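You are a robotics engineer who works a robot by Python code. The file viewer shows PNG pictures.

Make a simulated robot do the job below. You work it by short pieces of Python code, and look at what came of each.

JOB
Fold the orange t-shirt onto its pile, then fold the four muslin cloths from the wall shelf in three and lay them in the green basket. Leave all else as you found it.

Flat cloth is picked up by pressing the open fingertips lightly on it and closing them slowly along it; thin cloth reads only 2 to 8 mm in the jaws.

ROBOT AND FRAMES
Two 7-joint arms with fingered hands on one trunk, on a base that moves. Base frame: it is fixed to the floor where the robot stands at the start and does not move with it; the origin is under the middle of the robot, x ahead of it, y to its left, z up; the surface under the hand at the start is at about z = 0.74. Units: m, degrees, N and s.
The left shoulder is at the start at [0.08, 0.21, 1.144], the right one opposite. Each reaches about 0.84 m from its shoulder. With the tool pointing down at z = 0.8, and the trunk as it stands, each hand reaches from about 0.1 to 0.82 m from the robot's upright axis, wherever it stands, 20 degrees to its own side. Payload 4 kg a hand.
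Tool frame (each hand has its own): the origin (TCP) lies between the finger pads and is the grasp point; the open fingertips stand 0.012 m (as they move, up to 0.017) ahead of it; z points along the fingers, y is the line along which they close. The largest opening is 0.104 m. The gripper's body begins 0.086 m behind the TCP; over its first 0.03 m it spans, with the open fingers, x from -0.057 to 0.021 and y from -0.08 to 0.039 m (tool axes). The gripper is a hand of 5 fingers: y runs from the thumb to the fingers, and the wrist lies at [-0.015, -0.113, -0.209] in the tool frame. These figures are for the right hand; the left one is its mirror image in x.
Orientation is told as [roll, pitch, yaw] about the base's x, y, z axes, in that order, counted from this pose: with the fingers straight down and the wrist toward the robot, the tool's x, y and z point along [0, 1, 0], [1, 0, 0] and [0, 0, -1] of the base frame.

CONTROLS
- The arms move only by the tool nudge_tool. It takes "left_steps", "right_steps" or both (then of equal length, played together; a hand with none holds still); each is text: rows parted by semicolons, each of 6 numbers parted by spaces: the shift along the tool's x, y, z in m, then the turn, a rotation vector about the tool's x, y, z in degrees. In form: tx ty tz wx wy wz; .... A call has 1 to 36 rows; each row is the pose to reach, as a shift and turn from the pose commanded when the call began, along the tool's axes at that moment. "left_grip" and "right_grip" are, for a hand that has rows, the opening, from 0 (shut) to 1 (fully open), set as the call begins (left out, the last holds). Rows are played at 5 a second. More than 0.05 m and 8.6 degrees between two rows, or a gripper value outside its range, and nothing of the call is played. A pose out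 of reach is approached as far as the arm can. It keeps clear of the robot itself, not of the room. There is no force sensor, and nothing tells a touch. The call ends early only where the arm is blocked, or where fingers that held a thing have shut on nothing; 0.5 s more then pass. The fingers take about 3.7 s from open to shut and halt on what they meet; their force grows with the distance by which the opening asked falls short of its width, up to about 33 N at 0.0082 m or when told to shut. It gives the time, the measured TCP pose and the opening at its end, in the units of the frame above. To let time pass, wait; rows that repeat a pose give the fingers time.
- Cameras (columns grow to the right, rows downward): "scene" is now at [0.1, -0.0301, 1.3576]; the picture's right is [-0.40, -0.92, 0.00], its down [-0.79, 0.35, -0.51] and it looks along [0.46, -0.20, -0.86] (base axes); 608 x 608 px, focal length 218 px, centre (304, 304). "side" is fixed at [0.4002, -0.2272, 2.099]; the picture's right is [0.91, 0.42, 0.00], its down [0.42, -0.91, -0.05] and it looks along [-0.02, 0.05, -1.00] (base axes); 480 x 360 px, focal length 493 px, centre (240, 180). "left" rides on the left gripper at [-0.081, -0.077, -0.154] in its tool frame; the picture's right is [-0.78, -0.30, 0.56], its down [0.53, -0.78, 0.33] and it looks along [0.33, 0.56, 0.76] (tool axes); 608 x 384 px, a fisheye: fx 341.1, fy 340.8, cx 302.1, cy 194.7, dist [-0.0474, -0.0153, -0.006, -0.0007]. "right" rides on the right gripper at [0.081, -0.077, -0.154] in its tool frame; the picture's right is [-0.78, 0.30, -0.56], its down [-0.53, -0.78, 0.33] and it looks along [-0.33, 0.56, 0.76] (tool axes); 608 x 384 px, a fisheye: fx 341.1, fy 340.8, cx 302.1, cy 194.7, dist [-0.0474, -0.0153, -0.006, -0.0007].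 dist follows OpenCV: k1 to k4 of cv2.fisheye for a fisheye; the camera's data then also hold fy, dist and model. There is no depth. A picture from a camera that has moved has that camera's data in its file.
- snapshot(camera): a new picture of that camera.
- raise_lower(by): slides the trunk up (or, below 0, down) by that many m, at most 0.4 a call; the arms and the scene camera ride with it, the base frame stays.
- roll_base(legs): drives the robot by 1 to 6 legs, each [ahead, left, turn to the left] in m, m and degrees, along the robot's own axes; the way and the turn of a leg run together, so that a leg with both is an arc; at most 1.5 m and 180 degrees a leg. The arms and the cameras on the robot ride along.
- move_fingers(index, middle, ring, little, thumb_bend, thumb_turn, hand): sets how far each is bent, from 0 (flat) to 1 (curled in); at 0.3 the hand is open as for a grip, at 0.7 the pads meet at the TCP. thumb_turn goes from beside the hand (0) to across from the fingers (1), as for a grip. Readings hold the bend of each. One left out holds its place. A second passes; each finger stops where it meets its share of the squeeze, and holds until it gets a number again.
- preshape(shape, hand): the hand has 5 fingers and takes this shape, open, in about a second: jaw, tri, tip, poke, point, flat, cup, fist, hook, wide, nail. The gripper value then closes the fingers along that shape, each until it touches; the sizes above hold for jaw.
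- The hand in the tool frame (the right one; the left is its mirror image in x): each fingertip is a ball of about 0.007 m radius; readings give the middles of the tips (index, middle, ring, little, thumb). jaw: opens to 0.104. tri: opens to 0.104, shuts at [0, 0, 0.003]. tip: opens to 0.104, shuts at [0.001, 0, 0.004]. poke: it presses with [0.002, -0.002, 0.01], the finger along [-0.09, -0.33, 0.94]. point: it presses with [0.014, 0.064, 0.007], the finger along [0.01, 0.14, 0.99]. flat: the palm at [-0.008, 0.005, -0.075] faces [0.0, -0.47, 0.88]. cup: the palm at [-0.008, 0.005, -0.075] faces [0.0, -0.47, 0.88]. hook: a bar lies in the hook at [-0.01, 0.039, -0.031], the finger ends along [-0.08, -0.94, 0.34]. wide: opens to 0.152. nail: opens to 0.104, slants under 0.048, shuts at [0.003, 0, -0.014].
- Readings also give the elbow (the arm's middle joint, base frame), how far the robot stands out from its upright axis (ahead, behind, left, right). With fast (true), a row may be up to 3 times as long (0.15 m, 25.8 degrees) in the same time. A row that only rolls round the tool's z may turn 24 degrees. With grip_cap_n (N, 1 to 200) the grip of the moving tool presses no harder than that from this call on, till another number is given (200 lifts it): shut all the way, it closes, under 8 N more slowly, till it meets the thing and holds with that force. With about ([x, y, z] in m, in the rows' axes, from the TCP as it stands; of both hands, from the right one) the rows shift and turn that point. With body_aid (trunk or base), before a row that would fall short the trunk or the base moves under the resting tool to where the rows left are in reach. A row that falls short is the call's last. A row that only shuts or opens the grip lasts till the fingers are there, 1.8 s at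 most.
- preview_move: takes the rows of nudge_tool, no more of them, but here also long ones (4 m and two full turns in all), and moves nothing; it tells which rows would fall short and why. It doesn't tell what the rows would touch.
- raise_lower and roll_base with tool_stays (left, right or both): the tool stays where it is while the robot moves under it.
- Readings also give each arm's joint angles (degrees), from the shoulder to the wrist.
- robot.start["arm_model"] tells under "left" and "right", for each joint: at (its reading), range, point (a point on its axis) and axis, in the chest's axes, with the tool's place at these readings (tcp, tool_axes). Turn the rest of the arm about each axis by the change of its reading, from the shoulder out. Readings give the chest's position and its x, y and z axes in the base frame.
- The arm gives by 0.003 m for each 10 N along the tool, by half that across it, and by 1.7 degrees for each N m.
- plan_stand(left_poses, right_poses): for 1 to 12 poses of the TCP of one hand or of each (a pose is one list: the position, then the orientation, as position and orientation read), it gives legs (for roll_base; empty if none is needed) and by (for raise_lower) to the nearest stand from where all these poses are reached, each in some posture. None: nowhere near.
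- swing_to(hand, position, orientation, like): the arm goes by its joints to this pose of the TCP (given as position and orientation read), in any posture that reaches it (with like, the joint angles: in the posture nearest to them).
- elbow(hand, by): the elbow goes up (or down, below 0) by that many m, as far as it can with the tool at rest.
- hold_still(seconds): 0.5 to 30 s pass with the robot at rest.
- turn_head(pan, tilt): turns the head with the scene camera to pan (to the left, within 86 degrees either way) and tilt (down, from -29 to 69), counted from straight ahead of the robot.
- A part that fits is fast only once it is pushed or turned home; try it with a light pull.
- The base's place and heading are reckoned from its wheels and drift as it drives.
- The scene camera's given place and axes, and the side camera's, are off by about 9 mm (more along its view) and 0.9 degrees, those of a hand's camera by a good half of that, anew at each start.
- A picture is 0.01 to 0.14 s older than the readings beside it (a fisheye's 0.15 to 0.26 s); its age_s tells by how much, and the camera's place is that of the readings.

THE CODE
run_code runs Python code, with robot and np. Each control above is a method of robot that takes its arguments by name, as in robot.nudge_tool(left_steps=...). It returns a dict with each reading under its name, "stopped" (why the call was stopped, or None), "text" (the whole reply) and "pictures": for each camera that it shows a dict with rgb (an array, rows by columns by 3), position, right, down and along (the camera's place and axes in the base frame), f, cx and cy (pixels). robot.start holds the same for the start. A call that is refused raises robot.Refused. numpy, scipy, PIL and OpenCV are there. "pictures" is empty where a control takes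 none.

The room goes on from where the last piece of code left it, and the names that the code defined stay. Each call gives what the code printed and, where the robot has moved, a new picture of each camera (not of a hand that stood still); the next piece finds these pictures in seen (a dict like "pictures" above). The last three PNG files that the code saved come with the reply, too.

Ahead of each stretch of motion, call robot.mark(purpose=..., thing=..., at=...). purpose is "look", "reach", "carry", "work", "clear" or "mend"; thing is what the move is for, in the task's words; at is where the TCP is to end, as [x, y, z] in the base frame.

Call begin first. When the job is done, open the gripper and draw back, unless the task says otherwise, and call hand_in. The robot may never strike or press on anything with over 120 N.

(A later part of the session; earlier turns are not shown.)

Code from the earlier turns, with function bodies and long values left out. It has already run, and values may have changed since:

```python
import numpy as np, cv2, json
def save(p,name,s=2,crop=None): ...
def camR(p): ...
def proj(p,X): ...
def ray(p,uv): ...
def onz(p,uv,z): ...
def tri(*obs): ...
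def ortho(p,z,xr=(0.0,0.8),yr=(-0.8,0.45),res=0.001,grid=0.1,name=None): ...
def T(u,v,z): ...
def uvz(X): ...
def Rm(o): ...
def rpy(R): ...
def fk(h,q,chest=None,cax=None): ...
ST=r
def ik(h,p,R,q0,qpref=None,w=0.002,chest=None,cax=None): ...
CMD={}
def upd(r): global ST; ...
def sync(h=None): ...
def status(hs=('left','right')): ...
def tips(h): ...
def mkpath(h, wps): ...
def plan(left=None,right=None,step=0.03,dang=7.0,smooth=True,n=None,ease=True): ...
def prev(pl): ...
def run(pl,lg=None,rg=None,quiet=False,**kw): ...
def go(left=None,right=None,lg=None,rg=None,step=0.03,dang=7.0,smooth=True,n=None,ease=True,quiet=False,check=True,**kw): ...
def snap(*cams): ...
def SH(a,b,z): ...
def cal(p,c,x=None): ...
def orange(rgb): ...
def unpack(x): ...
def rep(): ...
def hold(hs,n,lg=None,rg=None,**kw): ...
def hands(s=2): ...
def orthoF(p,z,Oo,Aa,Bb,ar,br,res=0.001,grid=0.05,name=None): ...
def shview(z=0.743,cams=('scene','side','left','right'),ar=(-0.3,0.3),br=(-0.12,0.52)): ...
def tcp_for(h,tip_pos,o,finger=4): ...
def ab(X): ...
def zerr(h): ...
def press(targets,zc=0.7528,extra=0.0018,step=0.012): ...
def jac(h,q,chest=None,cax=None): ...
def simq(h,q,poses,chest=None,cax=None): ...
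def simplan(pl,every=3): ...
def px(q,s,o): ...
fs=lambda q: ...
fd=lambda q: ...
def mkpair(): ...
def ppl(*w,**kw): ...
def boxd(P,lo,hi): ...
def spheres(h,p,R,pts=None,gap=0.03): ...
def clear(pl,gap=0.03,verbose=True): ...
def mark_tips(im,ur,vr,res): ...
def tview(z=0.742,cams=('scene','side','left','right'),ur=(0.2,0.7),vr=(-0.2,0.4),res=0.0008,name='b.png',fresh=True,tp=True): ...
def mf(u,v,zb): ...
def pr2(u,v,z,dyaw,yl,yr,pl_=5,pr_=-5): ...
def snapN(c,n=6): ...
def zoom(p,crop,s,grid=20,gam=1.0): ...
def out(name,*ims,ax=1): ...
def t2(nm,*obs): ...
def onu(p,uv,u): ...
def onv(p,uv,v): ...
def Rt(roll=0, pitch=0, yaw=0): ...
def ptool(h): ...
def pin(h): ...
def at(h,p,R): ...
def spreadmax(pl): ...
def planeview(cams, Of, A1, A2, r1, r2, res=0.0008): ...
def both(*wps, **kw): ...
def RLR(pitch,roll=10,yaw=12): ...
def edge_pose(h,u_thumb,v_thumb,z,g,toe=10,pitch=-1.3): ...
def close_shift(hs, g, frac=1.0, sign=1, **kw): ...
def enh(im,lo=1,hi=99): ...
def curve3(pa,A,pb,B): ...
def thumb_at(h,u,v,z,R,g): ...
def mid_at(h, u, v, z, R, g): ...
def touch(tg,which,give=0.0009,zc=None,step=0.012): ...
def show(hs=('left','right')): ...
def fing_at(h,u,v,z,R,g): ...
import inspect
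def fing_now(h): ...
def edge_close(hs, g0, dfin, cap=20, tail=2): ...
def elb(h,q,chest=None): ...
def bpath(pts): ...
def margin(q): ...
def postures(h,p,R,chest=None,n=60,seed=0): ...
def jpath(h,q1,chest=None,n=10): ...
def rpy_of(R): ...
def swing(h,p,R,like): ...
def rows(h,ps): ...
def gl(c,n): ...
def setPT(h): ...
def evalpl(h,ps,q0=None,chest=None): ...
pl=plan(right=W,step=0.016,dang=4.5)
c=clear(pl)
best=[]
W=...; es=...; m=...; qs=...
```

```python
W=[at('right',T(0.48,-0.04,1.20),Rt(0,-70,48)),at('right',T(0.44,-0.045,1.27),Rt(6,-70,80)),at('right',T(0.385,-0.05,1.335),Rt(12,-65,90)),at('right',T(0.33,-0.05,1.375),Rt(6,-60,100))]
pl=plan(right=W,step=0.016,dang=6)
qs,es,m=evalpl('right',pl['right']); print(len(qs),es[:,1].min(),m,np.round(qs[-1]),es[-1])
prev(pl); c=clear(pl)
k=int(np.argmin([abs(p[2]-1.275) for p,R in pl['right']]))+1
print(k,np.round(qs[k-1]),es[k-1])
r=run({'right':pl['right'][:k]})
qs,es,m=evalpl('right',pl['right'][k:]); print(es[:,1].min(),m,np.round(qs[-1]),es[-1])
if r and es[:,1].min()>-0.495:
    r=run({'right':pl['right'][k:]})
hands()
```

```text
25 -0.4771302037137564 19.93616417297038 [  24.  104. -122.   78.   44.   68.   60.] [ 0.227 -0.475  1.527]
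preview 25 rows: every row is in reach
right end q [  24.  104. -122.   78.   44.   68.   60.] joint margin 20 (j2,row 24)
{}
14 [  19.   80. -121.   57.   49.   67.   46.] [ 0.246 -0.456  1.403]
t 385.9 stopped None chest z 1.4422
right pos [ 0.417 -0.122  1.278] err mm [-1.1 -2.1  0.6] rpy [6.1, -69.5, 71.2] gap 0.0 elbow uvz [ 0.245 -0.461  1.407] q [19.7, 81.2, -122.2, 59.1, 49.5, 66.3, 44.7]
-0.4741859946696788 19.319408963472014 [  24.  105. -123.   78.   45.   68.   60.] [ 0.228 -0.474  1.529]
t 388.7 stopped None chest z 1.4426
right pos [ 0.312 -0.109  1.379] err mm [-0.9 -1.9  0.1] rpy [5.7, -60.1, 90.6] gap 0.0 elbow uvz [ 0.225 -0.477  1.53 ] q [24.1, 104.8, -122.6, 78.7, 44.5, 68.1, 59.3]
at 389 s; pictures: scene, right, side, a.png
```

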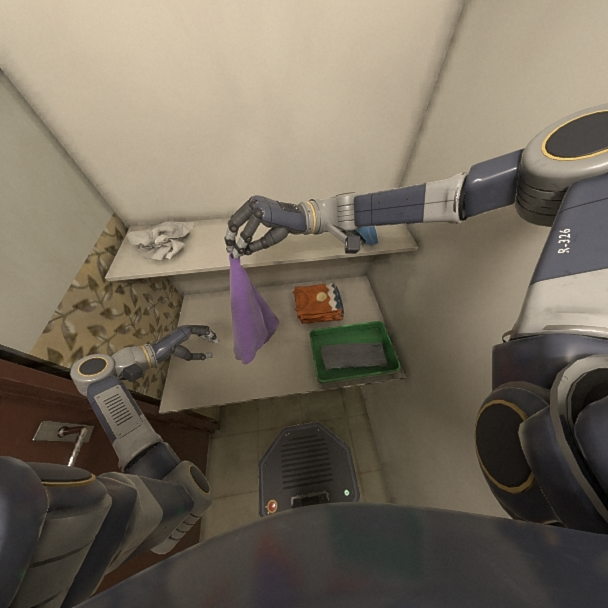

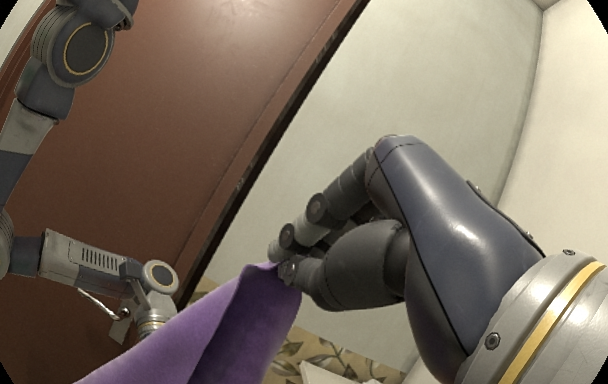

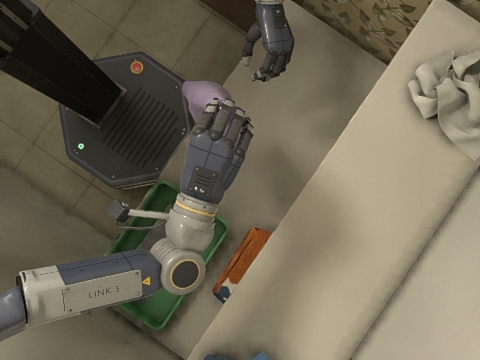

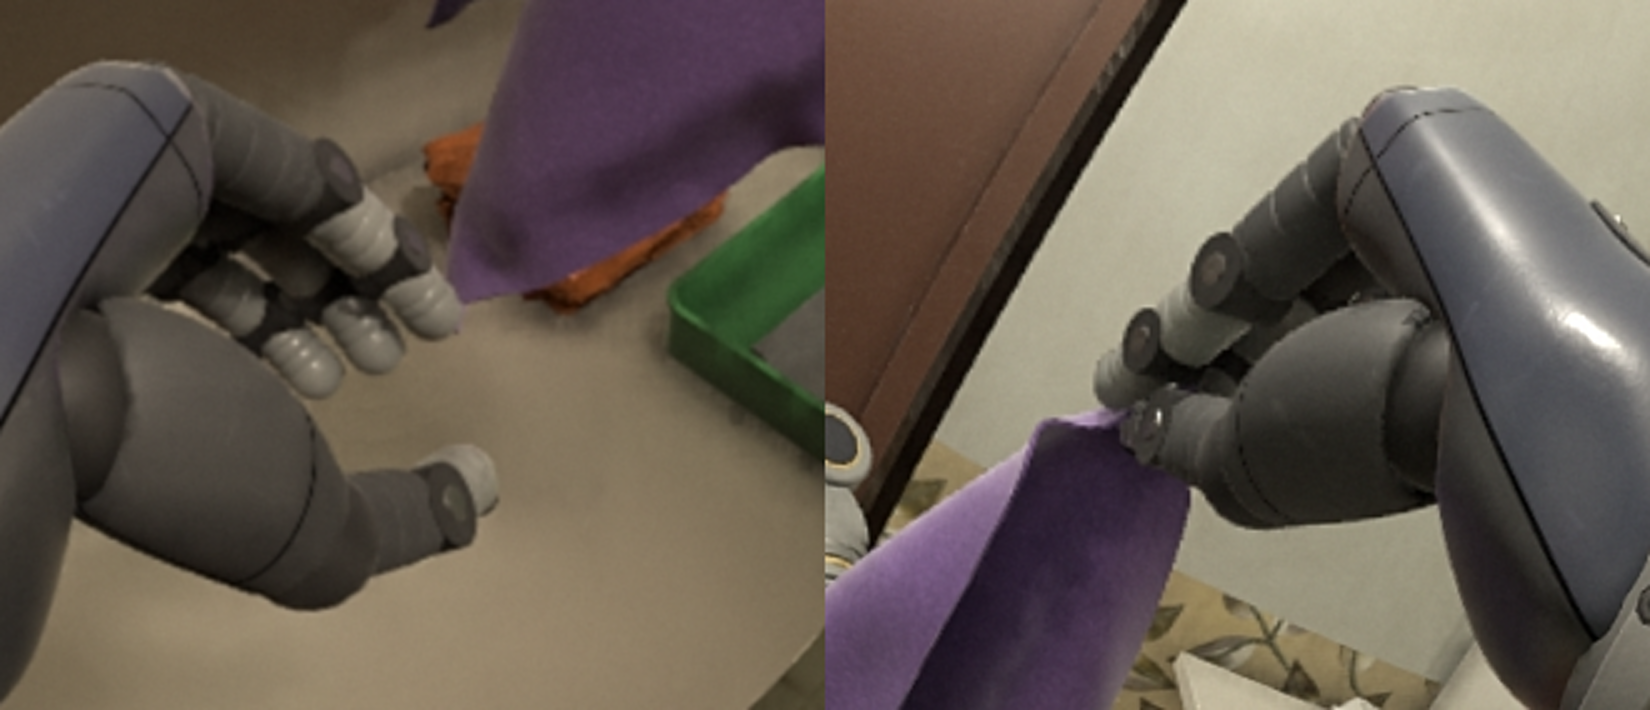

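```python
upd(robot.hold_still(seconds=4))
Sn,Ln,Rn,Dn=snap('scene','left','right','side')
out('a.png',zoom(Sn,(180,220,320,390),6,gam=0.8),zoom(Ln,(200,0,608,300),3,gam=0.7))
```

```text
at 396 s; pictures: scene, side
```

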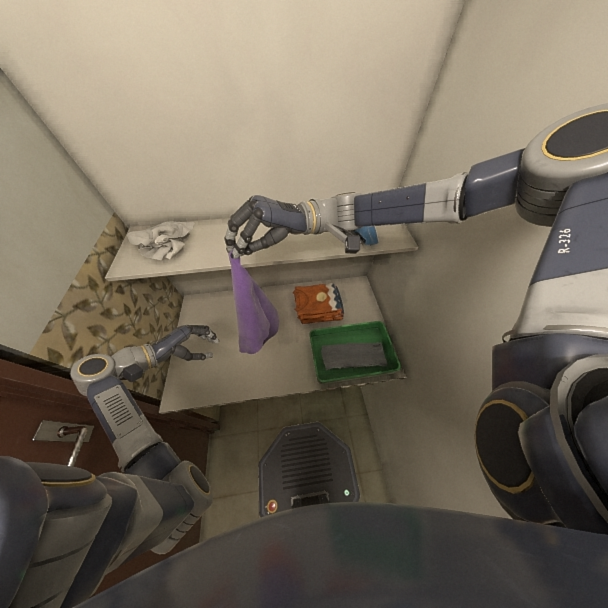

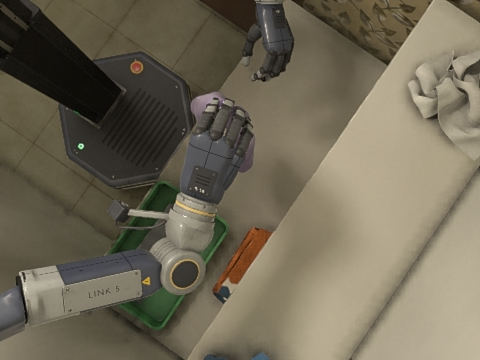

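```python
Sn,Ln,Rn,Dn=snap('scene','left','right','side')
out('a.png',zoom(Sn,(190,230,310,370),7,gam=0.8),zoom(Ln,(200,0,608,300),3,gam=0.7))
out('b.png',zoom(Rn,(0,200,400,384),3,gam=0.7))
print('ok')
```

```text
ok
at 399 s; pictures: b.png
```

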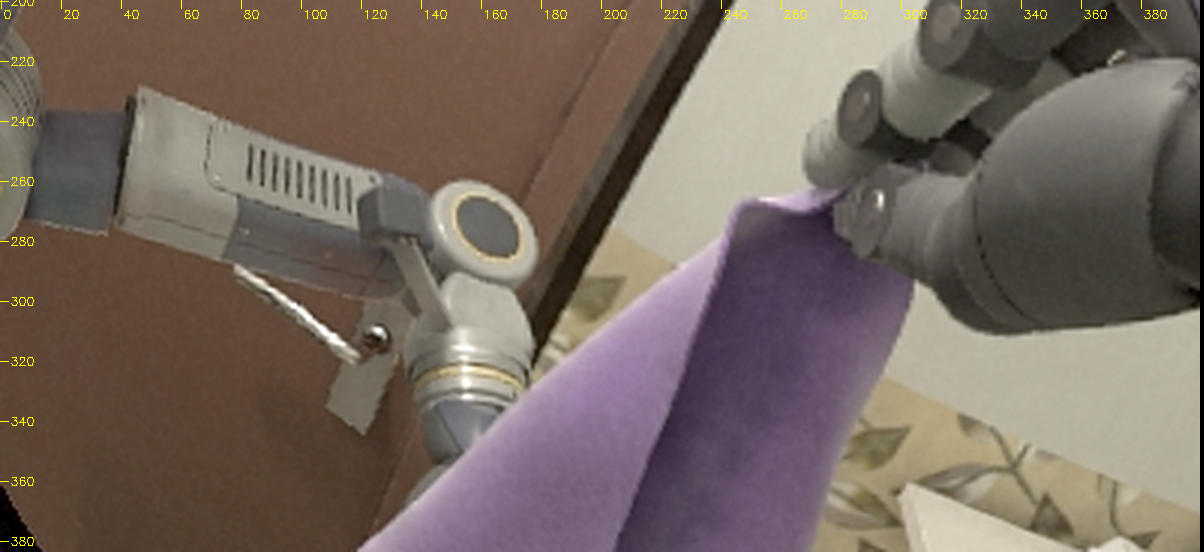

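```python
Sn,Ln,Rn,Dn=snap('scene','left','right','side')
out('a.png',zoom(Sn,(205,230,305,370),7,gam=0.8),zoom(Dn,(170,75,270,200),7,gam=0.8))
out('b.png',zoom(Ln,(150,0,608,300),3,gam=0.7))
```

```text
at 400 s; pictures: a.png, b.png
```

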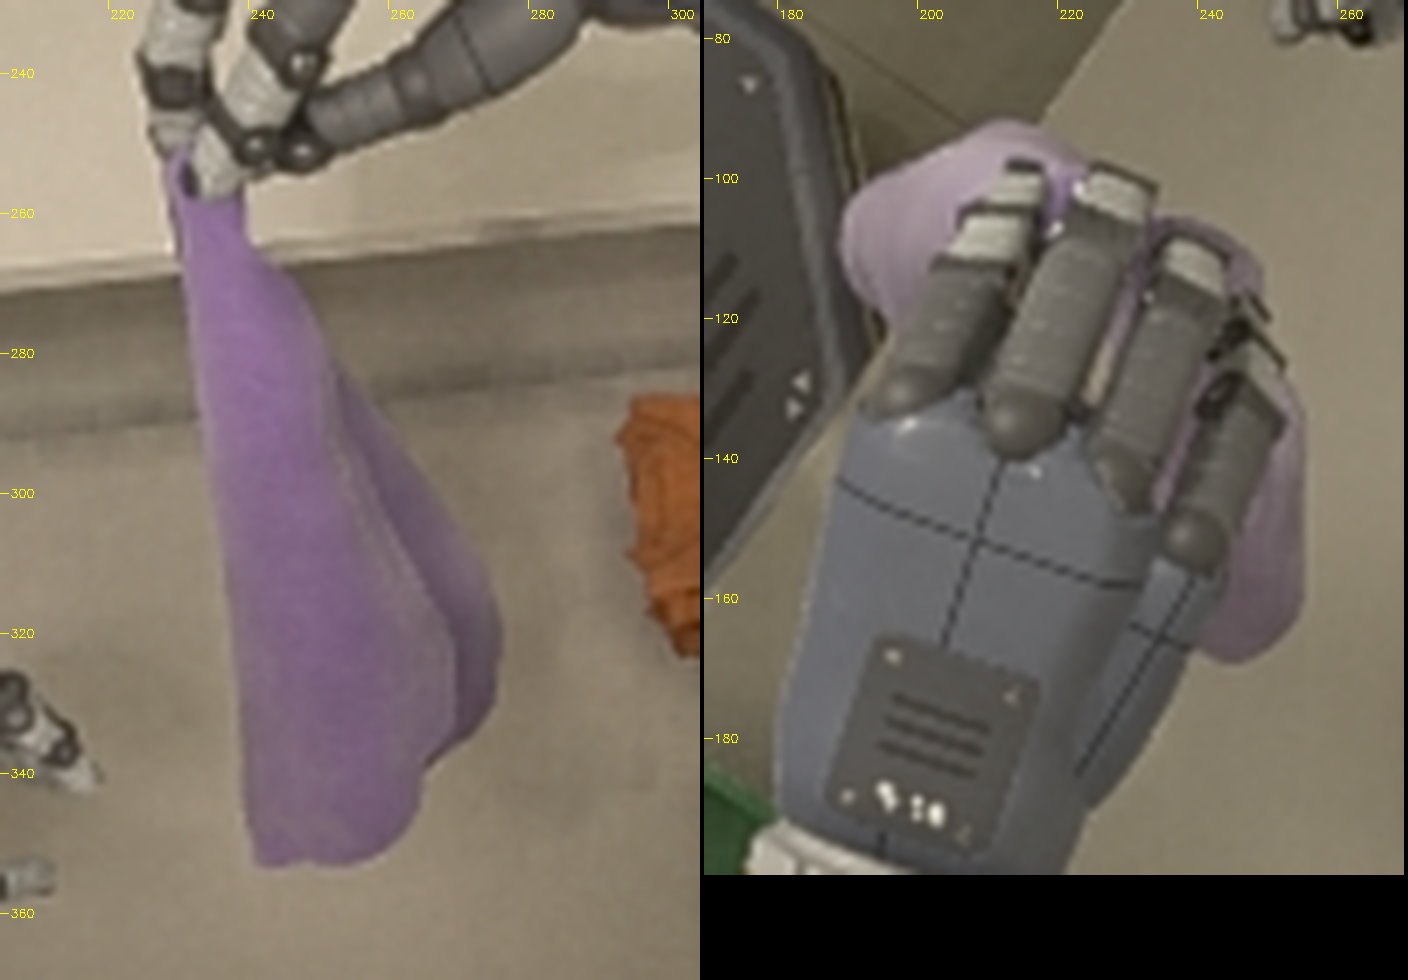

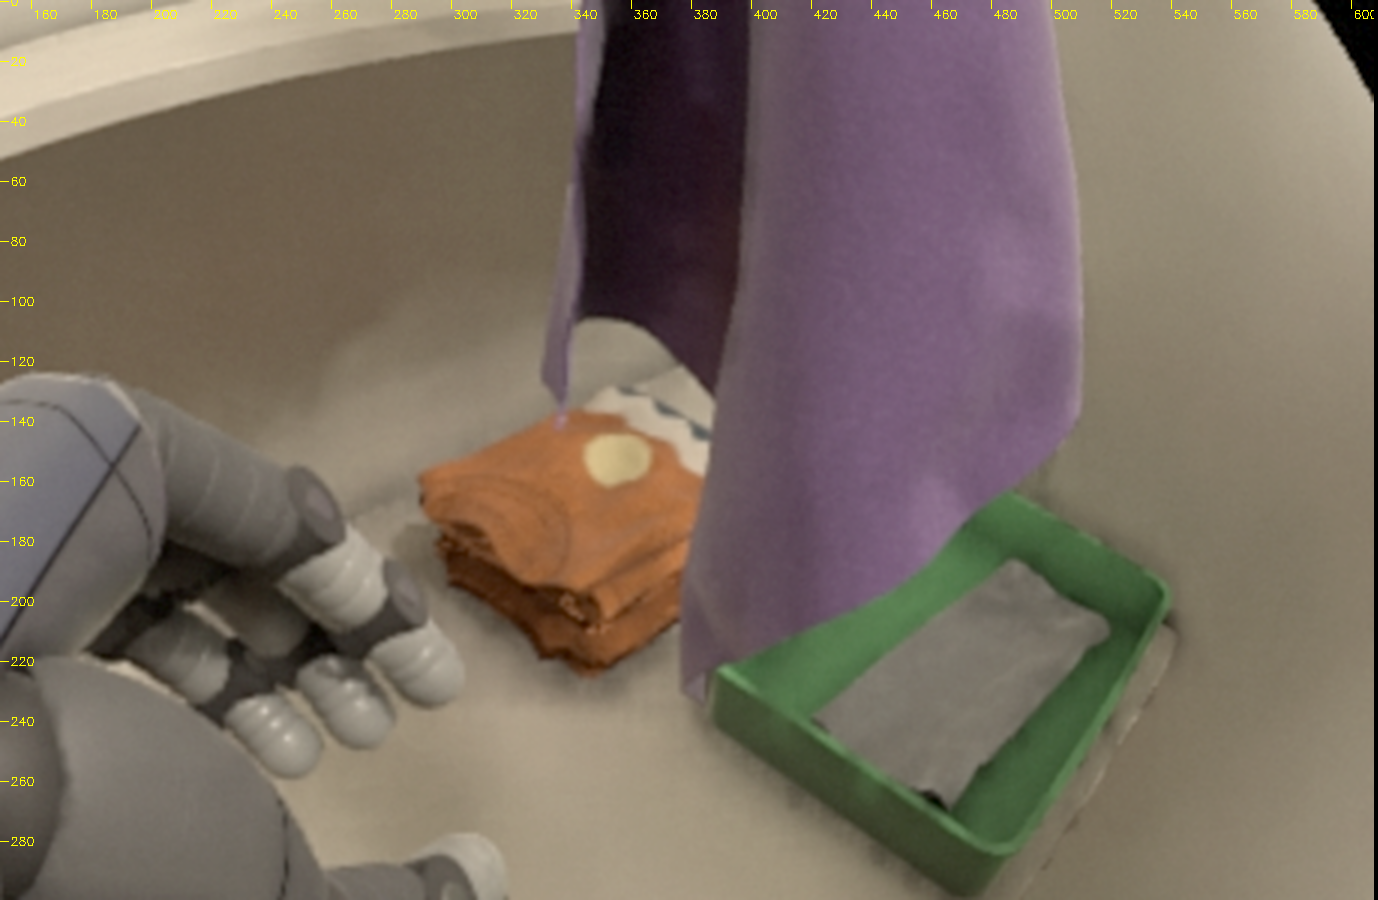

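```python
Lc=cal(Ln,'left'); Sc=cal(Sn,'scene'); Rc=cal(Rn,'right'); Dc=cal(Dn,'side')
P0=pin('right'); print('pinch',uvz(P0),'Lcam',uvz(Lc['position']))
for nm,px in (('farcorner',(337,141)),('lowest',(382,233)),('lobeR',(508,140)),('farlobe',(350,105))):
    print(nm,[(tuple(uvz(onu(Lc,px,u))),round(float(np.linalg.norm(onu(Lc,px,u)-P0)),3)) for u in (0.28,0.32,0.36,0.39,0.42)])
for nm,px in (('edge',(255,290)),('edge2',(269.5,320)),('edge3',(269,334)),('bottom',(242,353))):
    print(nm,[(tuple(uvz(onz(Sc,px,z))),round(float(np.linalg.norm(onz(Sc,px,z)-P0)),3)) for z in (1.25,1.15,1.1,1.05,1.0)])
for px in ((189,108),(213,92),(245,169),(255,150),(238,106)):
    print(px,[tuple(uvz(onz(Dc,px,z))[:2]) for z in (1.15,1.05)])
```

```text
pinch [ 0.33  -0.05   1.375] Lcam [0.195 0.156 1.216]
farcorner [((np.float64(0.28), np.float64(0.06912949887760296), np.float64(1.143912832222786)), 0.265), ((np.float64(0.32), np.float64(0.028410163513892778), np.float64(1.1098941665958382)), 0.277), ((np.float64(0.36000000000000004), np.float64(-0.012309171849817373), np.float64(1.0758755009688903)), 0.303), ((np.float64(0.39000000000000007), np.float64(-0.042848673372600066), np.float64(1.0503615017486791)), 0.33), ((np.float64(0.42000000000000004), np.float64(-0.07338817489538269), np.float64(1.0248475025284685)), 0.362)]
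lowest [((np.float64(0.2800000000000001), np.float64(0.025011722458338093), np.float64(1.0576132127773277)), 0.33), ((np.float64(0.32000000000000006), np.float64(-0.03645112402614267), np.float64(0.9830177715061877)), 0.392), ((np.float64(0.36000000000000004), np.float64(-0.0979139705106234), np.float64(0.908422330235048)), 0.47), ((np.float64(0.39000000000000007), np.float64(-0.144011105373984), np.float64(0.852475749281693)), 0.534), ((np.float64(0.42000000000000004), np.float64(-0.19010824023734457), np.float64(0.7965291683283382)), 0.602)]
lobeR [((np.float64(0.28), np.float64(-0.25010206173453176), np.float64(1.0245354711700823)), 0.407), ((np.float64(0.32), np.float64(-0.4409192480127576), np.float64(0.9343873761486902)), 0.589), ((np.float64(0.36), np.float64(-0.6317364342909836), np.float64(0.8442392811272981)), 0.788), ((np.float64(0.39), np.float64(-0.7748493239996531), np.float64(0.7766282098612539)), 0.942), ((np.float64(0.41999999999999993), np.float64(-0.9179622137083225), np.float64(0.7090171385952098)), 1.098)]
farlobe [((np.float64(0.28), np.float64(0.06185196044889945), np.float64(1.1581675033291343)), 0.249), ((np.float64(0.32), np.float64(0.01771083660036152), np.float64(1.1308511684318092)), 0.254), ((np.float64(0.36), np.float64(-0.026430287248176438), np.float64(1.103534833534484)), 0.274), ((np.float64(0.39), np.float64(-0.059536130134579944), np.float64(1.08304758236149)), 0.298), ((np.float64(0.42), np.float64(-0.09264197302098338), np.float64(1.0625603311884961)), 0.328)]
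edge [((np.float64(0.3348777362700979), np.float64(-0.06868826649797691), np.float64(1.25)), 0.126), ((np.float64(0.4157158035352545), np.float64(-0.0514704004040809), np.float64(1.15)), 0.241), ((np.float64(0.45613483716783254), np.float64(-0.04286146735713295), np.float64(1.1)), 0.303), ((np.float64(0.49655387080041086), np.float64(-0.03425253431018495), np.float64(1.05)), 0.366), ((np.float64(0.5369729044329891), np.float64(-0.02564360126323694), np.float64(1.0)), 0.429)]
edge2 [((np.float64(0.24876241570888705), np.float64(-0.097612778134908), np.float64(1.25)), 0.156), ((np.float64(0.30826930927720153), np.float64(-0.0875596508796156), np.float64(1.15)), 0.229), ((np.float64(0.3380227560613586), np.float64(-0.08253308725196944), np.float64(1.1)), 0.277), ((np.float64(0.3677762028455158), np.float64(-0.07750652362432324), np.float64(1.05)), 0.328), ((np.float64(0.397529649629673), np.float64(-0.07247995999667707), np.float64(1.0)), 0.382)]
edge3 [((np.float64(0.21582886499851958), np.float64(-0.09467195639473712), np.float64(1.25)), 0.175), ((np.float64(0.26717796171862673), np.float64(-0.08389037363417326), np.float64(1.15)), 0.236), ((np.float64(0.29285251007868024), np.float64(-0.07849958225389132), np.float64(1.1)), 0.279), ((np.float64(0.31852705843873375), np.float64(-0.07310879087360937), np.float64(1.05)), 0.326), ((np.float64(0.34420160679878736), np.float64(-0.06771799949332744), np.float64(1.0)), 0.376)]
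bottom [((np.float64(0.1826876824153711), np.float64(-0.04033011601256047), np.float64(1.25)), 0.193), ((np.float64(0.22582755088674397), np.float64(-0.016087801425836348), np.float64(1.15)), 0.25), ((np.float64(0.24739748512243032), np.float64(-0.0039666441324743545), np.float64(1.1)), 0.291), ((np.float64(0.2689674193581168), np.float64(0.008154513160887689), np.float64(1.05)), 0.336), ((np.float64(0.29053735359380317), np.float64(0.020275670454249745), np.float64(1.0)), 0.384)]
(189, 108) [(np.float64(0.24473569160422073), np.float64(-0.05941304675759318)), (np.float64(0.22503090988919625), np.float64(-0.04903127352161855))]
(213, 92) [(np.float64(0.26593883234759985), np.float64(-0.0071316576975468905)), (np.float64(0.24845416284190971), np.float64(0.008724330494502809))]
(245, 169) [(np.float64(0.402048843819368), np.float64(-0.09745066770239295)), (np.float64(0.39881581287696355), np.float64(-0.09105169058590135))]
(255, 150) [(np.float64(0.39752543870572316), np.float64(-0.055874547849154396)), (np.float64(0.3938187766611101), np.float64(-0.0451222698504929))]
(238, 106) [(np.float64(0.3219246660945804), np.float64(-0.0027535884102317444)), (np.float64(0.3103020919527693), np.float64(0.013560813240263517))]
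at 400 s; pictures: none, as the robot has not moved
```

```python
def lin(h,f,n):
    # poses from a function of 0..1
    return [f((k+1)/n) for k in range(n)]
best=[]
for yE,pE,rE in ((-55,-12,0),(-55,-25,0),(-55,-20,20),(-55,0,0),(-55,-10,25)):
  for ex in (0.5,1,2):
    for uE,vE,zE in ((0.37,-0.08,1.35),(0.37,-0.12,1.33),(0.37,-0.10,1.29)):
      def f(s):
        R=Rt(6+(rE-6)*s,-60+(pE+60)*s**ex if ex>=1 else -60+(pE+60)*(1-(1-s)**2),100+(yE-100)*s)
        return at('right',T(0.33+(uE-0.33)*s,-0.05+(vE+0.05)*s,1.375+(zE-1.375)*s),R)
      ps=lin('right',f,24)
      qs,es,m=evalpl('right',ps)
      best.append((round(es[:,1].min(),3),round(m),yE,pE,rE,ex,(uE,vE,zE),np.round(qs[-1]),np.round(es[-1],2)))
best.sort(key=lambda x:-x[0])
for x in best[:45]: print(x)
```

```text
(np.float64(-0.536), -2, -55, 0, 0, 0.5, (0.37, -0.08, 1.35), array([ -15.,  110.,  -96.,   63.,   81., -117.,  124.]), array([ 0.25, -0.29,  1.55]))
(np.float64(-0.541), -3, -55, 0, 0, 0.5, (0.37, -0.1, 1.29), array([ -10.,   99.,  -90.,   71.,   70., -118.,  128.]), array([ 0.27, -0.31,  1.49]))
(np.float64(-0.546), -1, -55, 0, 0, 0.5, (0.37, -0.12, 1.33), array([  -6.,  109.,  -95.,   73.,   81., -116.,  126.]), array([ 0.26, -0.33,  1.54]))
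(np.float64(-0.548), -28, -55, -25, 0, 0.5, (0.37, -0.12, 1.33), array([ -23.,   77.,  -62.,   70.,   -4., -143.,   93.]), array([ 0.25, -0.25,  1.36]))
(np.float64(-0.548), -7, -55, -10, 25, 0.5, (0.37, -0.08, 1.35), array([ -10.,  101.,  -86.,   88.,   53., -122.,  143.]), array([ 0.27, -0.31,  1.5 ]))
(np.float64(-0.55), -26, -55, 0, 0, 1, (0.37, -0.12, 1.33), array([ -17.,   78.,  -49.,   73.,   16., -141.,   99.]), array([ 0.26, -0.28,  1.37]))
(np.float64(-0.555), -27, -55, -12, 0, 1, (0.37, -0.12, 1.33), array([ -25.,   72.,  -44.,   72.,  -13., -142.,   84.]), array([ 0.23, -0.24,  1.34]))
(np.float64(-0.555), -23, -55, -12, 0, 1, (0.37, -0.1, 1.29), array([ -28.,   67.,  -42.,   69.,  -16., -138.,   88.]), array([ 0.22, -0.23,  1.31]))
(np.float64(-0.555), -9, -55, -10, 25, 0.5, (0.37, -0.12, 1.33), array([  -2.,   94.,  -83.,   96.,   46., -124.,  142.]), array([ 0.27, -0.35,  1.46]))
(np.float64(-0.555), -10, -55, -10, 25, 0.5, (0.37, -0.1, 1.29), array([  -6.,   84.,  -81.,   93.,   35., -125.,  140.]), array([ 0.27, -0.33,  1.41]))
(np.float64(-0.556), -18, -55, -12, 0, 0.5, (0.37, -0.08, 1.35), array([ -21.,   97.,  -80.,   61.,   48., -133.,  116.]), array([ 0.26, -0.25,  1.47]))
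(np.float64(-0.556), -21, -55, -20, 20, 0.5, (0.37, -0.08, 1.35), array([ -18.,   86.,  -74.,   82.,   20., -136.,  121.]), array([ 0.26, -0.27,  1.41]))
(np.float64(-0.557), -19, -55, -25, 0, 1, (0.37, -0.08, 1.35), array([ -42.,   70.,  -29.,   59.,  -48., -134.,   71.]), array([ 0.18, -0.17,  1.32]))
(np.float64(-0.559), -19, -55, -12, 0, 0.5, (0.37, -0.1, 1.29), array([ -17.,   84.,  -74.,   69.,   34., -134.,  116.]), array([ 0.26, -0.27,  1.41]))
(np.float64(-0.559), -19, -55, -25, 0, 1, (0.37, -0.1, 1.29), array([ -36.,   62.,  -36.,   66.,  -40., -134.,   79.]), array([ 0.19, -0.2 ,  1.29]))
(np.float64(-0.56), -25, -55, -25, 0, 1, (0.37, -0.12, 1.33), array([ -29.,   68.,  -45.,   70.,  -32., -140.,   77.]), array([ 0.22, -0.22,  1.32]))
(np.float64(-0.56), -20, -55, -20, 20, 0.5, (0.37, -0.1, 1.29), array([ -15.,   71.,  -70.,   87.,    4., -135.,  116.]), array([ 0.25, -0.29,  1.34]))
(np.float64(-0.561), -6, -55, 0, 0, 2, (0.37, -0.08, 1.35), array([ -15.,  106.,  -89.,   63.,   73., -121.,  123.]), array([ 0.26, -0.29,  1.53]))
(np.float64(-0.563), -19, -55, -12, 0, 0.5, (0.37, -0.12, 1.33), array([ -13.,   94.,  -80.,   72.,   48., -134.,  119.]), array([ 0.27, -0.3 ,  1.46]))
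(np.float64(-0.563), -19, -55, -12, 0, 2, (0.37, -0.1, 1.29), array([ -36.,   62.,  -26.,   69.,  -36., -134.,   77.]), array([ 0.19, -0.2 ,  1.29]))
(np.float64(-0.563), -16, -55, -25, 0, 2, (0.37, -0.1, 1.29), array([ -40.,   59.,  -28.,   66.,  -49., -131.,   75.]), array([ 0.17, -0.19,  1.28]))
(np.float64(-0.563), -21, -55, -20, 20, 1, (0.37, -0.08, 1.35), array([ -27.,   69.,  -50.,   82.,  -21., -136.,   94.]), array([ 0.23, -0.23,  1.32]))
(np.float64(-0.565), -2731, -55, -12, 0, 2, (0.37, -0.08, 1.35), array([ 150., 1001., -947., 1142., 1975., -580., 1350.]), array([ 0.23, -0.21,  1.37]))
(np.float64(-0.565), -24, -55, -25, 0, 0.5, (0.37, -0.1, 1.29), array([ -27.,   71.,  -60.,   66.,   -8., -139.,   95.]), array([ 0.23, -0.23,  1.34]))
(np.float64(-0.565), -60, -55, -25, 0, 2, (0.37, -0.12, 1.33), array([-18.,  94., -89.,  70., 224., 136., -60.]), array([ 0.26, -0.27,  1.47]))
(np.float64(-0.565), -21, -55, -20, 20, 0.5, (0.37, -0.12, 1.33), array([ -10.,   84.,  -77.,   91.,   23., -136.,  124.]), array([ 0.27, -0.31,  1.41]))
(np.float64(-0.565), -16, -55, -20, 20, 1, (0.37, -0.1, 1.29), array([ -25.,   57.,  -48.,   87.,  -29., -131.,   94.]), array([ 0.2 , -0.26,  1.27]))
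(np.float64(-0.566), -79, -55, -20, 20, 2, (0.37, -0.08, 1.35), array([ -17.,  109., -102.,   82.,  243.,  120.,  -37.]), array([ 0.25, -0.28,  1.55]))
(np.float64(-0.566), -22, -55, 0, 0, 1, (0.37, -0.1, 1.29), array([ -20.,   73.,  -48.,   71.,   13., -137.,  101.]), array([ 0.24, -0.26,  1.34]))
(np.float64(-0.566), -20, -55, -10, 25, 1, (0.37, -0.08, 1.35), array([ -18.,   76.,  -58.,   88.,    6., -135.,  114.]), array([ 0.25, -0.27,  1.36]))
(np.float64(-0.567), -38, -55, -10, 25, 2, (0.37, -0.08, 1.35), array([-14.,  83., -67.,  88., 202., 133., -56.]), array([ 0.26, -0.29,  1.4 ]))
(np.float64(-0.568), -16, -55, -10, 25, 1, (0.37, -0.1, 1.29), array([ -13.,   65.,  -61.,   93.,    1., -131.,  116.]), array([ 0.24, -0.3 ,  1.31]))
(np.float64(-0.569), -25, -55, -25, 0, 0.5, (0.37, -0.08, 1.35), array([ -28.,   86.,  -70.,   59.,   13., -140.,  101.]), array([ 0.24, -0.22,  1.42]))
(np.float64(-0.57), -48, -55, -25, 0, 2, (0.37, -0.08, 1.35), array([ -41.,   70.,  -31.,   59.,  134.,  134., -108.]), array([ 0.19, -0.17,  1.32]))
(np.float64(-0.57), -38, -55, -20, 20, 2, (0.37, -0.1, 1.29), array([-13.,  80., -80.,  87., 202., 133., -51.]), array([ 0.26, -0.3 ,  1.39]))
(np.float64(-0.57), -21, -55, 0, 0, 1, (0.37, -0.08, 1.35), array([ -19.,   89.,  -61.,   63.,   36., -136.,  110.]), array([ 0.26, -0.26,  1.43]))
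(np.float64(-0.57), -19, -55, 0, 0, 2, (0.37, -0.1, 1.29), array([ -35.,   64.,  -19.,   71.,  -29., -134.,   77.]), array([ 0.19, -0.2 ,  1.29]))
(np.float64(-0.575), -28, -55, -10, 25, 2, (0.37, -0.1, 1.29), array([-10.,  71., -68.,  93., 192., 131., -56.]), array([ 0.25, -0.31,  1.34]))
(np.float64(-0.576), -26, -55, 0, 0, 2, (0.37, -0.12, 1.33), array([ -26.,   70.,  -29.,   73.,  -15., -141.,   80.]), array([ 0.22, -0.23,  1.33]))
(np.float64(-0.578), -21, -55, -20, 20, 1, (0.37, -0.12, 1.33), array([ -20.,   64.,  -52.,   91.,  -21., -136.,   93.]), array([ 0.23, -0.27,  1.3 ]))
(np.float64(-0.578), -49, -55, -20, 20, 2, (0.37, -0.12, 1.33), array([ -9.,  89., -82.,  91., 213., 133., -50.]), array([ 0.27, -0.32,  1.43]))
(np.float64(-0.578), -67, -55, -10, 25, 2, (0.37, -0.12, 1.33), array([ -2.,  98., -86.,  96., 231., 122., -36.]), array([ 0.27, -0.35,  1.48]))
(np.float64(-0.579), -73, -55, -12, 0, 2, (0.37, -0.12, 1.33), array([-12.,  98., -86.,  72., 237., 130., -57.]), array([ 0.27, -0.3 ,  1.48]))
(np.float64(-0.58), -24, -55, -12, 0, 1, (0.37, -0.08, 1.35), array([ -25.,   86.,  -60.,   62.,   17., -139.,  102.]), array([ 0.25, -0.23,  1.41]))
(np.float64(-0.609), -20, -55, -10, 25, 1, (0.37, -0.12, 1.33), array([ -11.,   70.,  -58.,   96.,    3., -135.,  111.]), array([ 0.25, -0.31,  1.33]))
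at 400 s; pictures: none, as the robot has not moved
```

```python
def swivel(h,q,pose,sgn,n=60,chest=None):
    q=np.array(q,float); outq=[]; prevn=None
    for i in range(n):
        J=jac(h,q,chest,None)[-1]
        nv=np.linalg.svd(J)[2][-1]
        if prevn is None:
            if (elb(h,q+nv,chest)[2]-elb(h,q,chest)[2])*sgn<0: nv=-nv
        elif nv@prevn<0: nv=-nv
        prevn=nv; q=simq(h,q+6*nv,[pose],chest=chest)[-1]; outq.append(q)
    return outq
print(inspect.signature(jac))
for q in swivel('right',ST['right_joint angles'],CMD['right'],-1,48)[::4]: print(np.round(q),elb('right',q))
```

```text
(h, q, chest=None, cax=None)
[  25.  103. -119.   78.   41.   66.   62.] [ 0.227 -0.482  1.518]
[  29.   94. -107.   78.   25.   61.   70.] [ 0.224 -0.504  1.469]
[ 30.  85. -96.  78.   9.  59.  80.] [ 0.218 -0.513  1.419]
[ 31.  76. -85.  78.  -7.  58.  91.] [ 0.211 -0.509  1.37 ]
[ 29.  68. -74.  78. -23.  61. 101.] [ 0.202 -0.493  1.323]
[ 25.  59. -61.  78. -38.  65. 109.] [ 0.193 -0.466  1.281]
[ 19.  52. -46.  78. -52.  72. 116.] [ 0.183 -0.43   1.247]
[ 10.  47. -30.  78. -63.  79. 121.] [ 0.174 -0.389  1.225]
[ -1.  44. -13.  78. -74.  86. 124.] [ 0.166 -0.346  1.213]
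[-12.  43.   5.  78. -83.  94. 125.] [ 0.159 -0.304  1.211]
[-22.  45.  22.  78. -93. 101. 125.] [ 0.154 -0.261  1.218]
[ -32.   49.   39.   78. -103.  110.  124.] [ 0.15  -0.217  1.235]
at 400 s; pictures: none, as the robot has not moved
```

```python
for (u_,v_,z_) in ((0.33,-0.13,1.22),(0.38,-0.13,1.25)):
  for r_,p_ in ((0,-10),(25,-10),(45,-10),(25,-30),(45,10)):
    p,R=at('right',T(u_,v_,z_),Rt(r_,p_,-55))
    ps=[q for q in postures('right',p,R,None,40) if elb('right',q)[1]>-0.5]
    print((u_,v_,z_),r_,p_,[(list(np.round(q).astype(int)),round(margin(q)),list(np.round(elb('right',q),2))) for q in ps[:2]])
```

```text
(0.33, -0.13, 1.22) 0 -10 [([np.int64(-81), np.int64(55), np.int64(49), np.int64(83), np.int64(-91), np.int64(-101), np.int64(62)], 14, [np.float64(-0.01), np.float64(-0.11), np.float64(1.26)]), ([np.int64(-19), np.int64(113), np.int64(-127), np.int64(83), np.int64(94), np.int64(-98), np.int64(146)], 11, [np.float64(0.23), np.float64(-0.27), np.float64(1.57)])]
(0.33, -0.13, 1.22) 25 -10 [([np.int64(-71), np.int64(30), np.int64(21), np.int64(104), np.int64(115), np.int64(103), np.int64(-101)], 12, [np.float64(0.01), np.float64(-0.21), np.float64(1.17)]), ([np.int64(-96), np.int64(42), np.int64(56), np.int64(104), np.int64(-80), np.int64(-85), np.int64(74)], 11, [np.float64(-0.06), np.float64(-0.15), np.float64(1.21)])]
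(0.33, -0.13, 1.22) 45 -10 [([np.int64(63), np.int64(-34), np.int64(-104), np.int64(114), np.int64(-76), np.int64(-66), np.int64(90)], 32, [np.float64(-0.12), np.float64(-0.21), np.float64(1.19)]), ([np.int64(70), np.int64(-24), np.int64(-117), np.int64(114), np.int64(109), np.int64(76), np.int64(-87)], 30, [np.float64(-0.08), np.float64(-0.24), np.float64(1.17)])]
(0.33, -0.13, 1.22) 25 -30 [([np.int64(75), np.int64(-38), np.int64(-118), np.int64(96), np.int64(80), np.int64(79), np.int64(-95)], 28, [np.float64(-0.09), np.float64(-0.18), np.float64(1.2)]), ([np.int64(-57), np.int64(24), np.int64(-7), np.int64(96), np.int64(106), np.int64(106), np.int64(-94)], 9, [np.float64(0.03), np.float64(-0.26), np.float64(1.16)])]
(0.33, -0.13, 1.22) 45 10 [([np.int64(82), np.int64(-30), np.int64(-119), np.int64(119), np.int64(129), np.int64(83), np.int64(-94)], 25, [np.float64(-0.06), np.float64(-0.2), np.float64(1.18)]), ([np.int64(-86), np.int64(23), np.int64(46), np.int64(119), np.int64(-47), np.int64(-90), np.int64(92)], 21, [np.float64(-0.04), np.float64(-0.24), np.float64(1.16)])]
(0.38, -0.13, 1.25) 0 -10 [([np.int64(-82), np.int64(79), np.int64(75), np.int64(74), np.int64(-117), np.int64(-80), np.int64(65)], 25, [np.float64(-0.01), np.float64(-0.05), np.float64(1.38)]), ([np.int64(-73), np.int64(63), np.int64(48), np.int64(74), np.int64(-93), np.int64(-98), np.int64(60)], 17, [np.float64(0.04), np.float64(-0.09), np.float64(1.29)])]
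(0.38, -0.13, 1.25) 25 -10 [([np.int64(-84), np.int64(49), np.int64(51), np.int64(97), np.int64(-80), np.int64(-83), np.int64(68)], 23, [np.float64(-0.02), np.float64(-0.12), np.float64(1.24)]), ([np.int64(-90), np.int64(57), np.int64(63), np.int64(97), np.int64(92), np.int64(73), np.int64(-113)], 17, [np.float64(-0.05), np.float64(-0.09), np.float64(1.27)])]
(0.38, -0.13, 1.25) 45 -10 [([np.int64(90), np.int64(-32), np.int64(-128), np.int64(109), np.int64(113), np.int64(73), np.int64(-96)], 17, [np.float64(-0.04), np.float64(-0.19), np.float64(1.18)]), ([np.int64(-27), np.int64(25), np.int64(-27), np.int64(109), np.int64(-47), np.int64(-98), np.int64(100)], 17, [np.float64(0.07), np.float64(-0.3), np.float64(1.16)])]
(0.38, -0.13, 1.25) 25 -30 [([np.int64(-81), np.int64(36), np.int64(36), np.int64(92), np.int64(92), np.int64(85), np.int64(-101)], 26, [np.float64(-0.01), np.float64(-0.18), np.float64(1.19)]), ([np.int64(-64), np.int64(32), np.int64(12), np.int64(92), np.int64(-78), np.int64(-95), np.int64(80)], 20, [np.float64(0.03), np.float64(-0.21), np.float64(1.18)])]
(0.38, -0.13, 1.25) 45 10 [([np.int64(-54), np.int64(29), np.int64(17), np.int64(112), np.int64(-38), np.int64(-96), np.int64(91)], 19, [np.float64(0.04), np.float64(-0.24), np.float64(1.17)]), ([np.int64(-89), np.int64(47), np.int64(64), np.int64(112), np.int64(-56), np.int64(-75), np.int64(72)], 18, [np.float64(-0.04), np.float64(-0.13), np.float64(1.23)])]
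at 400 s; pictures: none, as the robot has not moved
```

```python
def series(cam,n,crop,s=2,dt=0.5,gam=0.7,others=()):
    ims=[];P=[]
    for i in range(n):
        upd(robot.hold_still(seconds=dt))
        ps=snap(cam,*others); P.append((ST['time_s'],ps)); ims.append(zoom(ps[0],crop,s,gam=gam,grid=40))
    return P,ims
P,ims=series('left',8,(280,0,530,260),2,others=('side',))
print([round(t,1) for t,_ in P])
out('a.png',*ims[:4][:3]); out('b.png',*ims[3:6])
out('c.png',*[zoom(ps[1],(175,80,265,180),3,gam=0.8) for t,ps in P[:7]])
```

```text
[400.6, 401.5, 402.1, 403.1, 404.0, 404.8, 405.8, 406.4]
at 406 s; pictures: scene, side, a.png, b.png, c.png
```

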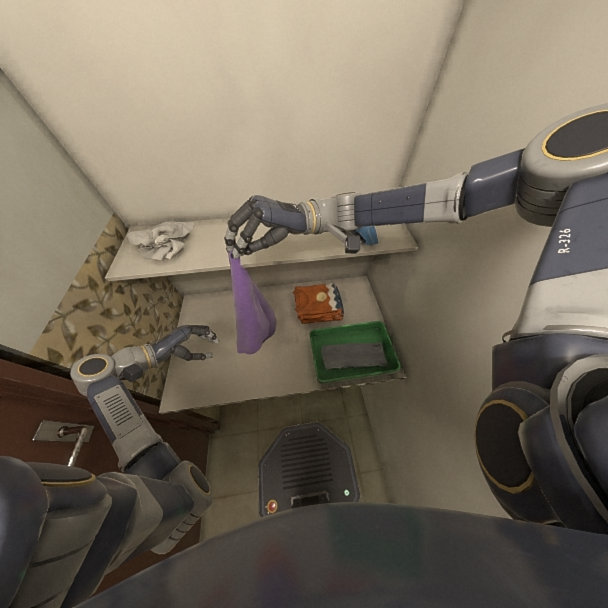

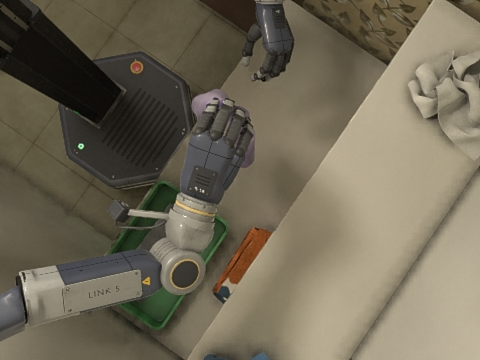

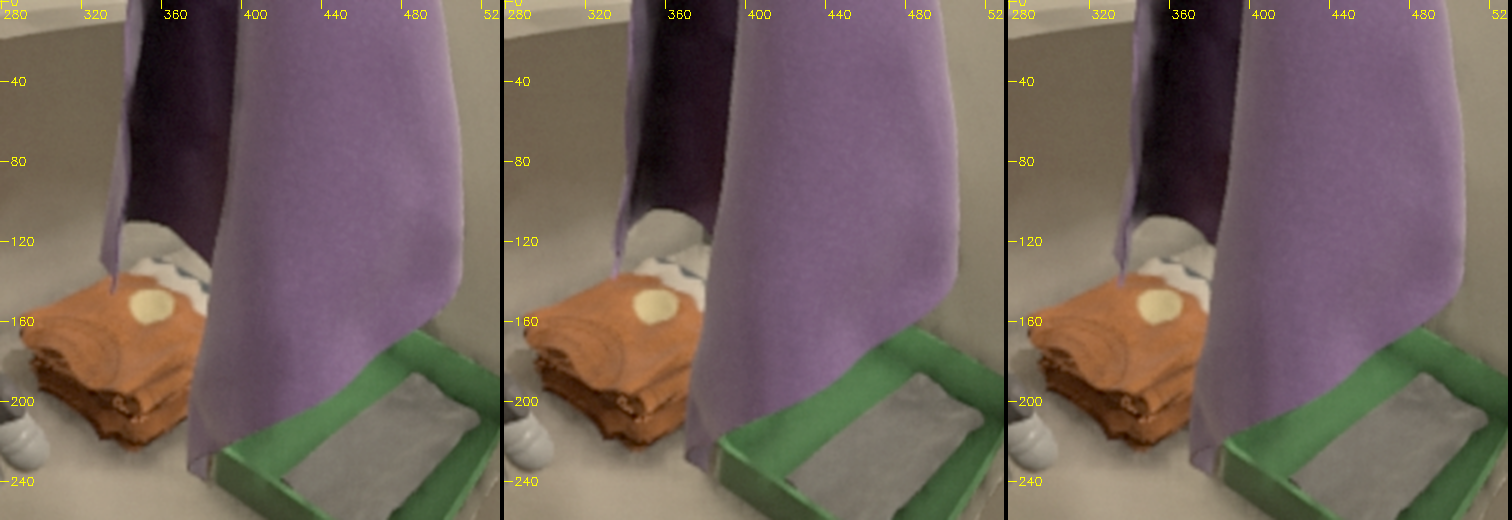

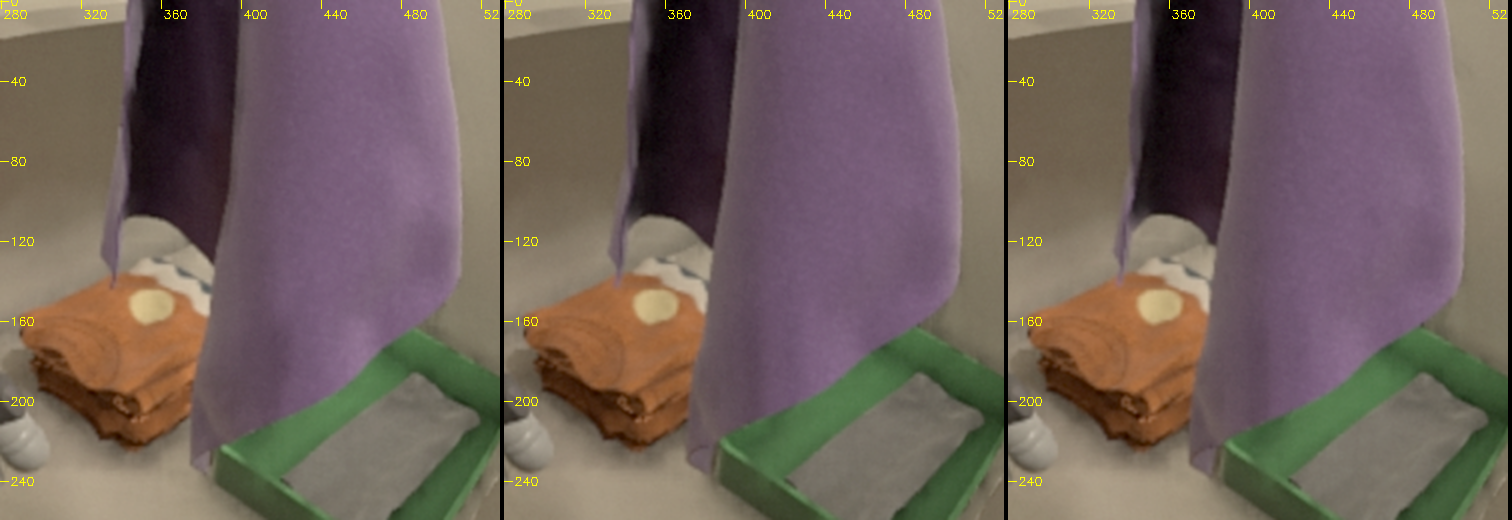

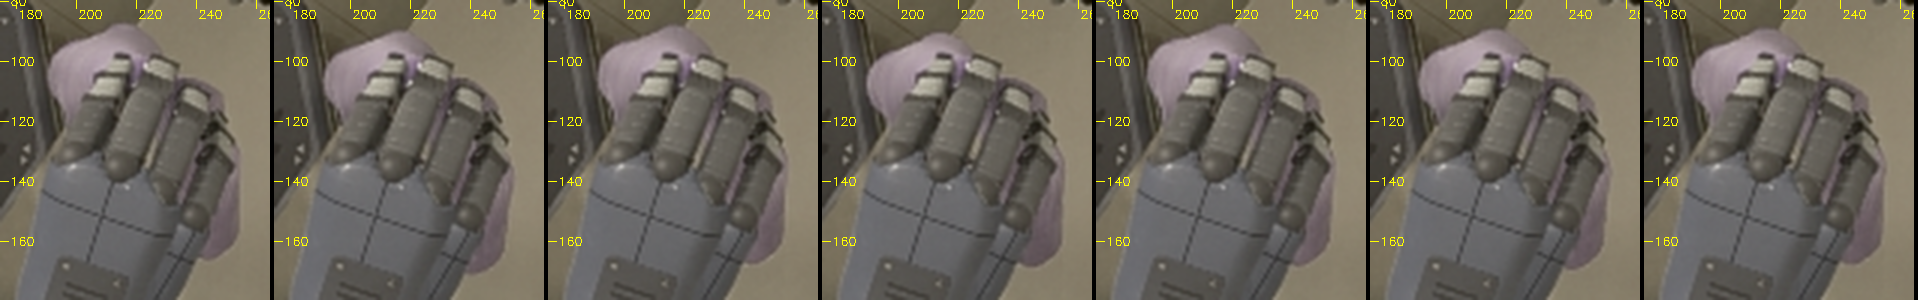

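```python
La=cal(snap('left')[0],'left')
Rh=Rt(-70,0,15)
Cq=T(0.35,0.0,1.10)
robot.mark(purpose='reach',thing='purple muslin cloth',at=list(map(float,Cq)))
pl=plan(left=[(Cq-0.08*Rh[:,2],Rh)],step=0.02,dang=7)
qs,es,m=evalpl('left',pl['left']); print(es[:,1].max(),m,np.round(qs[-1]),es[-1]); prev(pl); clear(pl)
r=run(pl,lg=0.4)
Lb=cal(snap('left')[0],'left')
out('a.png',zoom(La,(290,60,420,250),5,gam=0.7),zoom(Lb,(220,130,420,330),5,gam=0.7))
```

```text
0.09304243581250218 20.915631577741294 [ 74.  -6. -31.  99.  70. -80.  -6.] [-0.05   0.035  1.146]
preview 8 rows: every row is in reach
left end q [ 74.  -6. -31.  99.  70. -80.  -6.] joint margin 21 (j6,row 0)
{}
t 408.5 stopped None chest z 1.4426
left pos [0.338 0.016 1.127] err mm [ 0.1 -0.3 -0.5] rpy [-69.9, 0.1, 5.1] gap 0.0403 elbow uvz [-0.052  0.035  1.146] q [72.3, -5.6, -29.5, 98.7, 70.4, -80.7, -5.7]
at 408 s; pictures: scene, left, side, a.png
```

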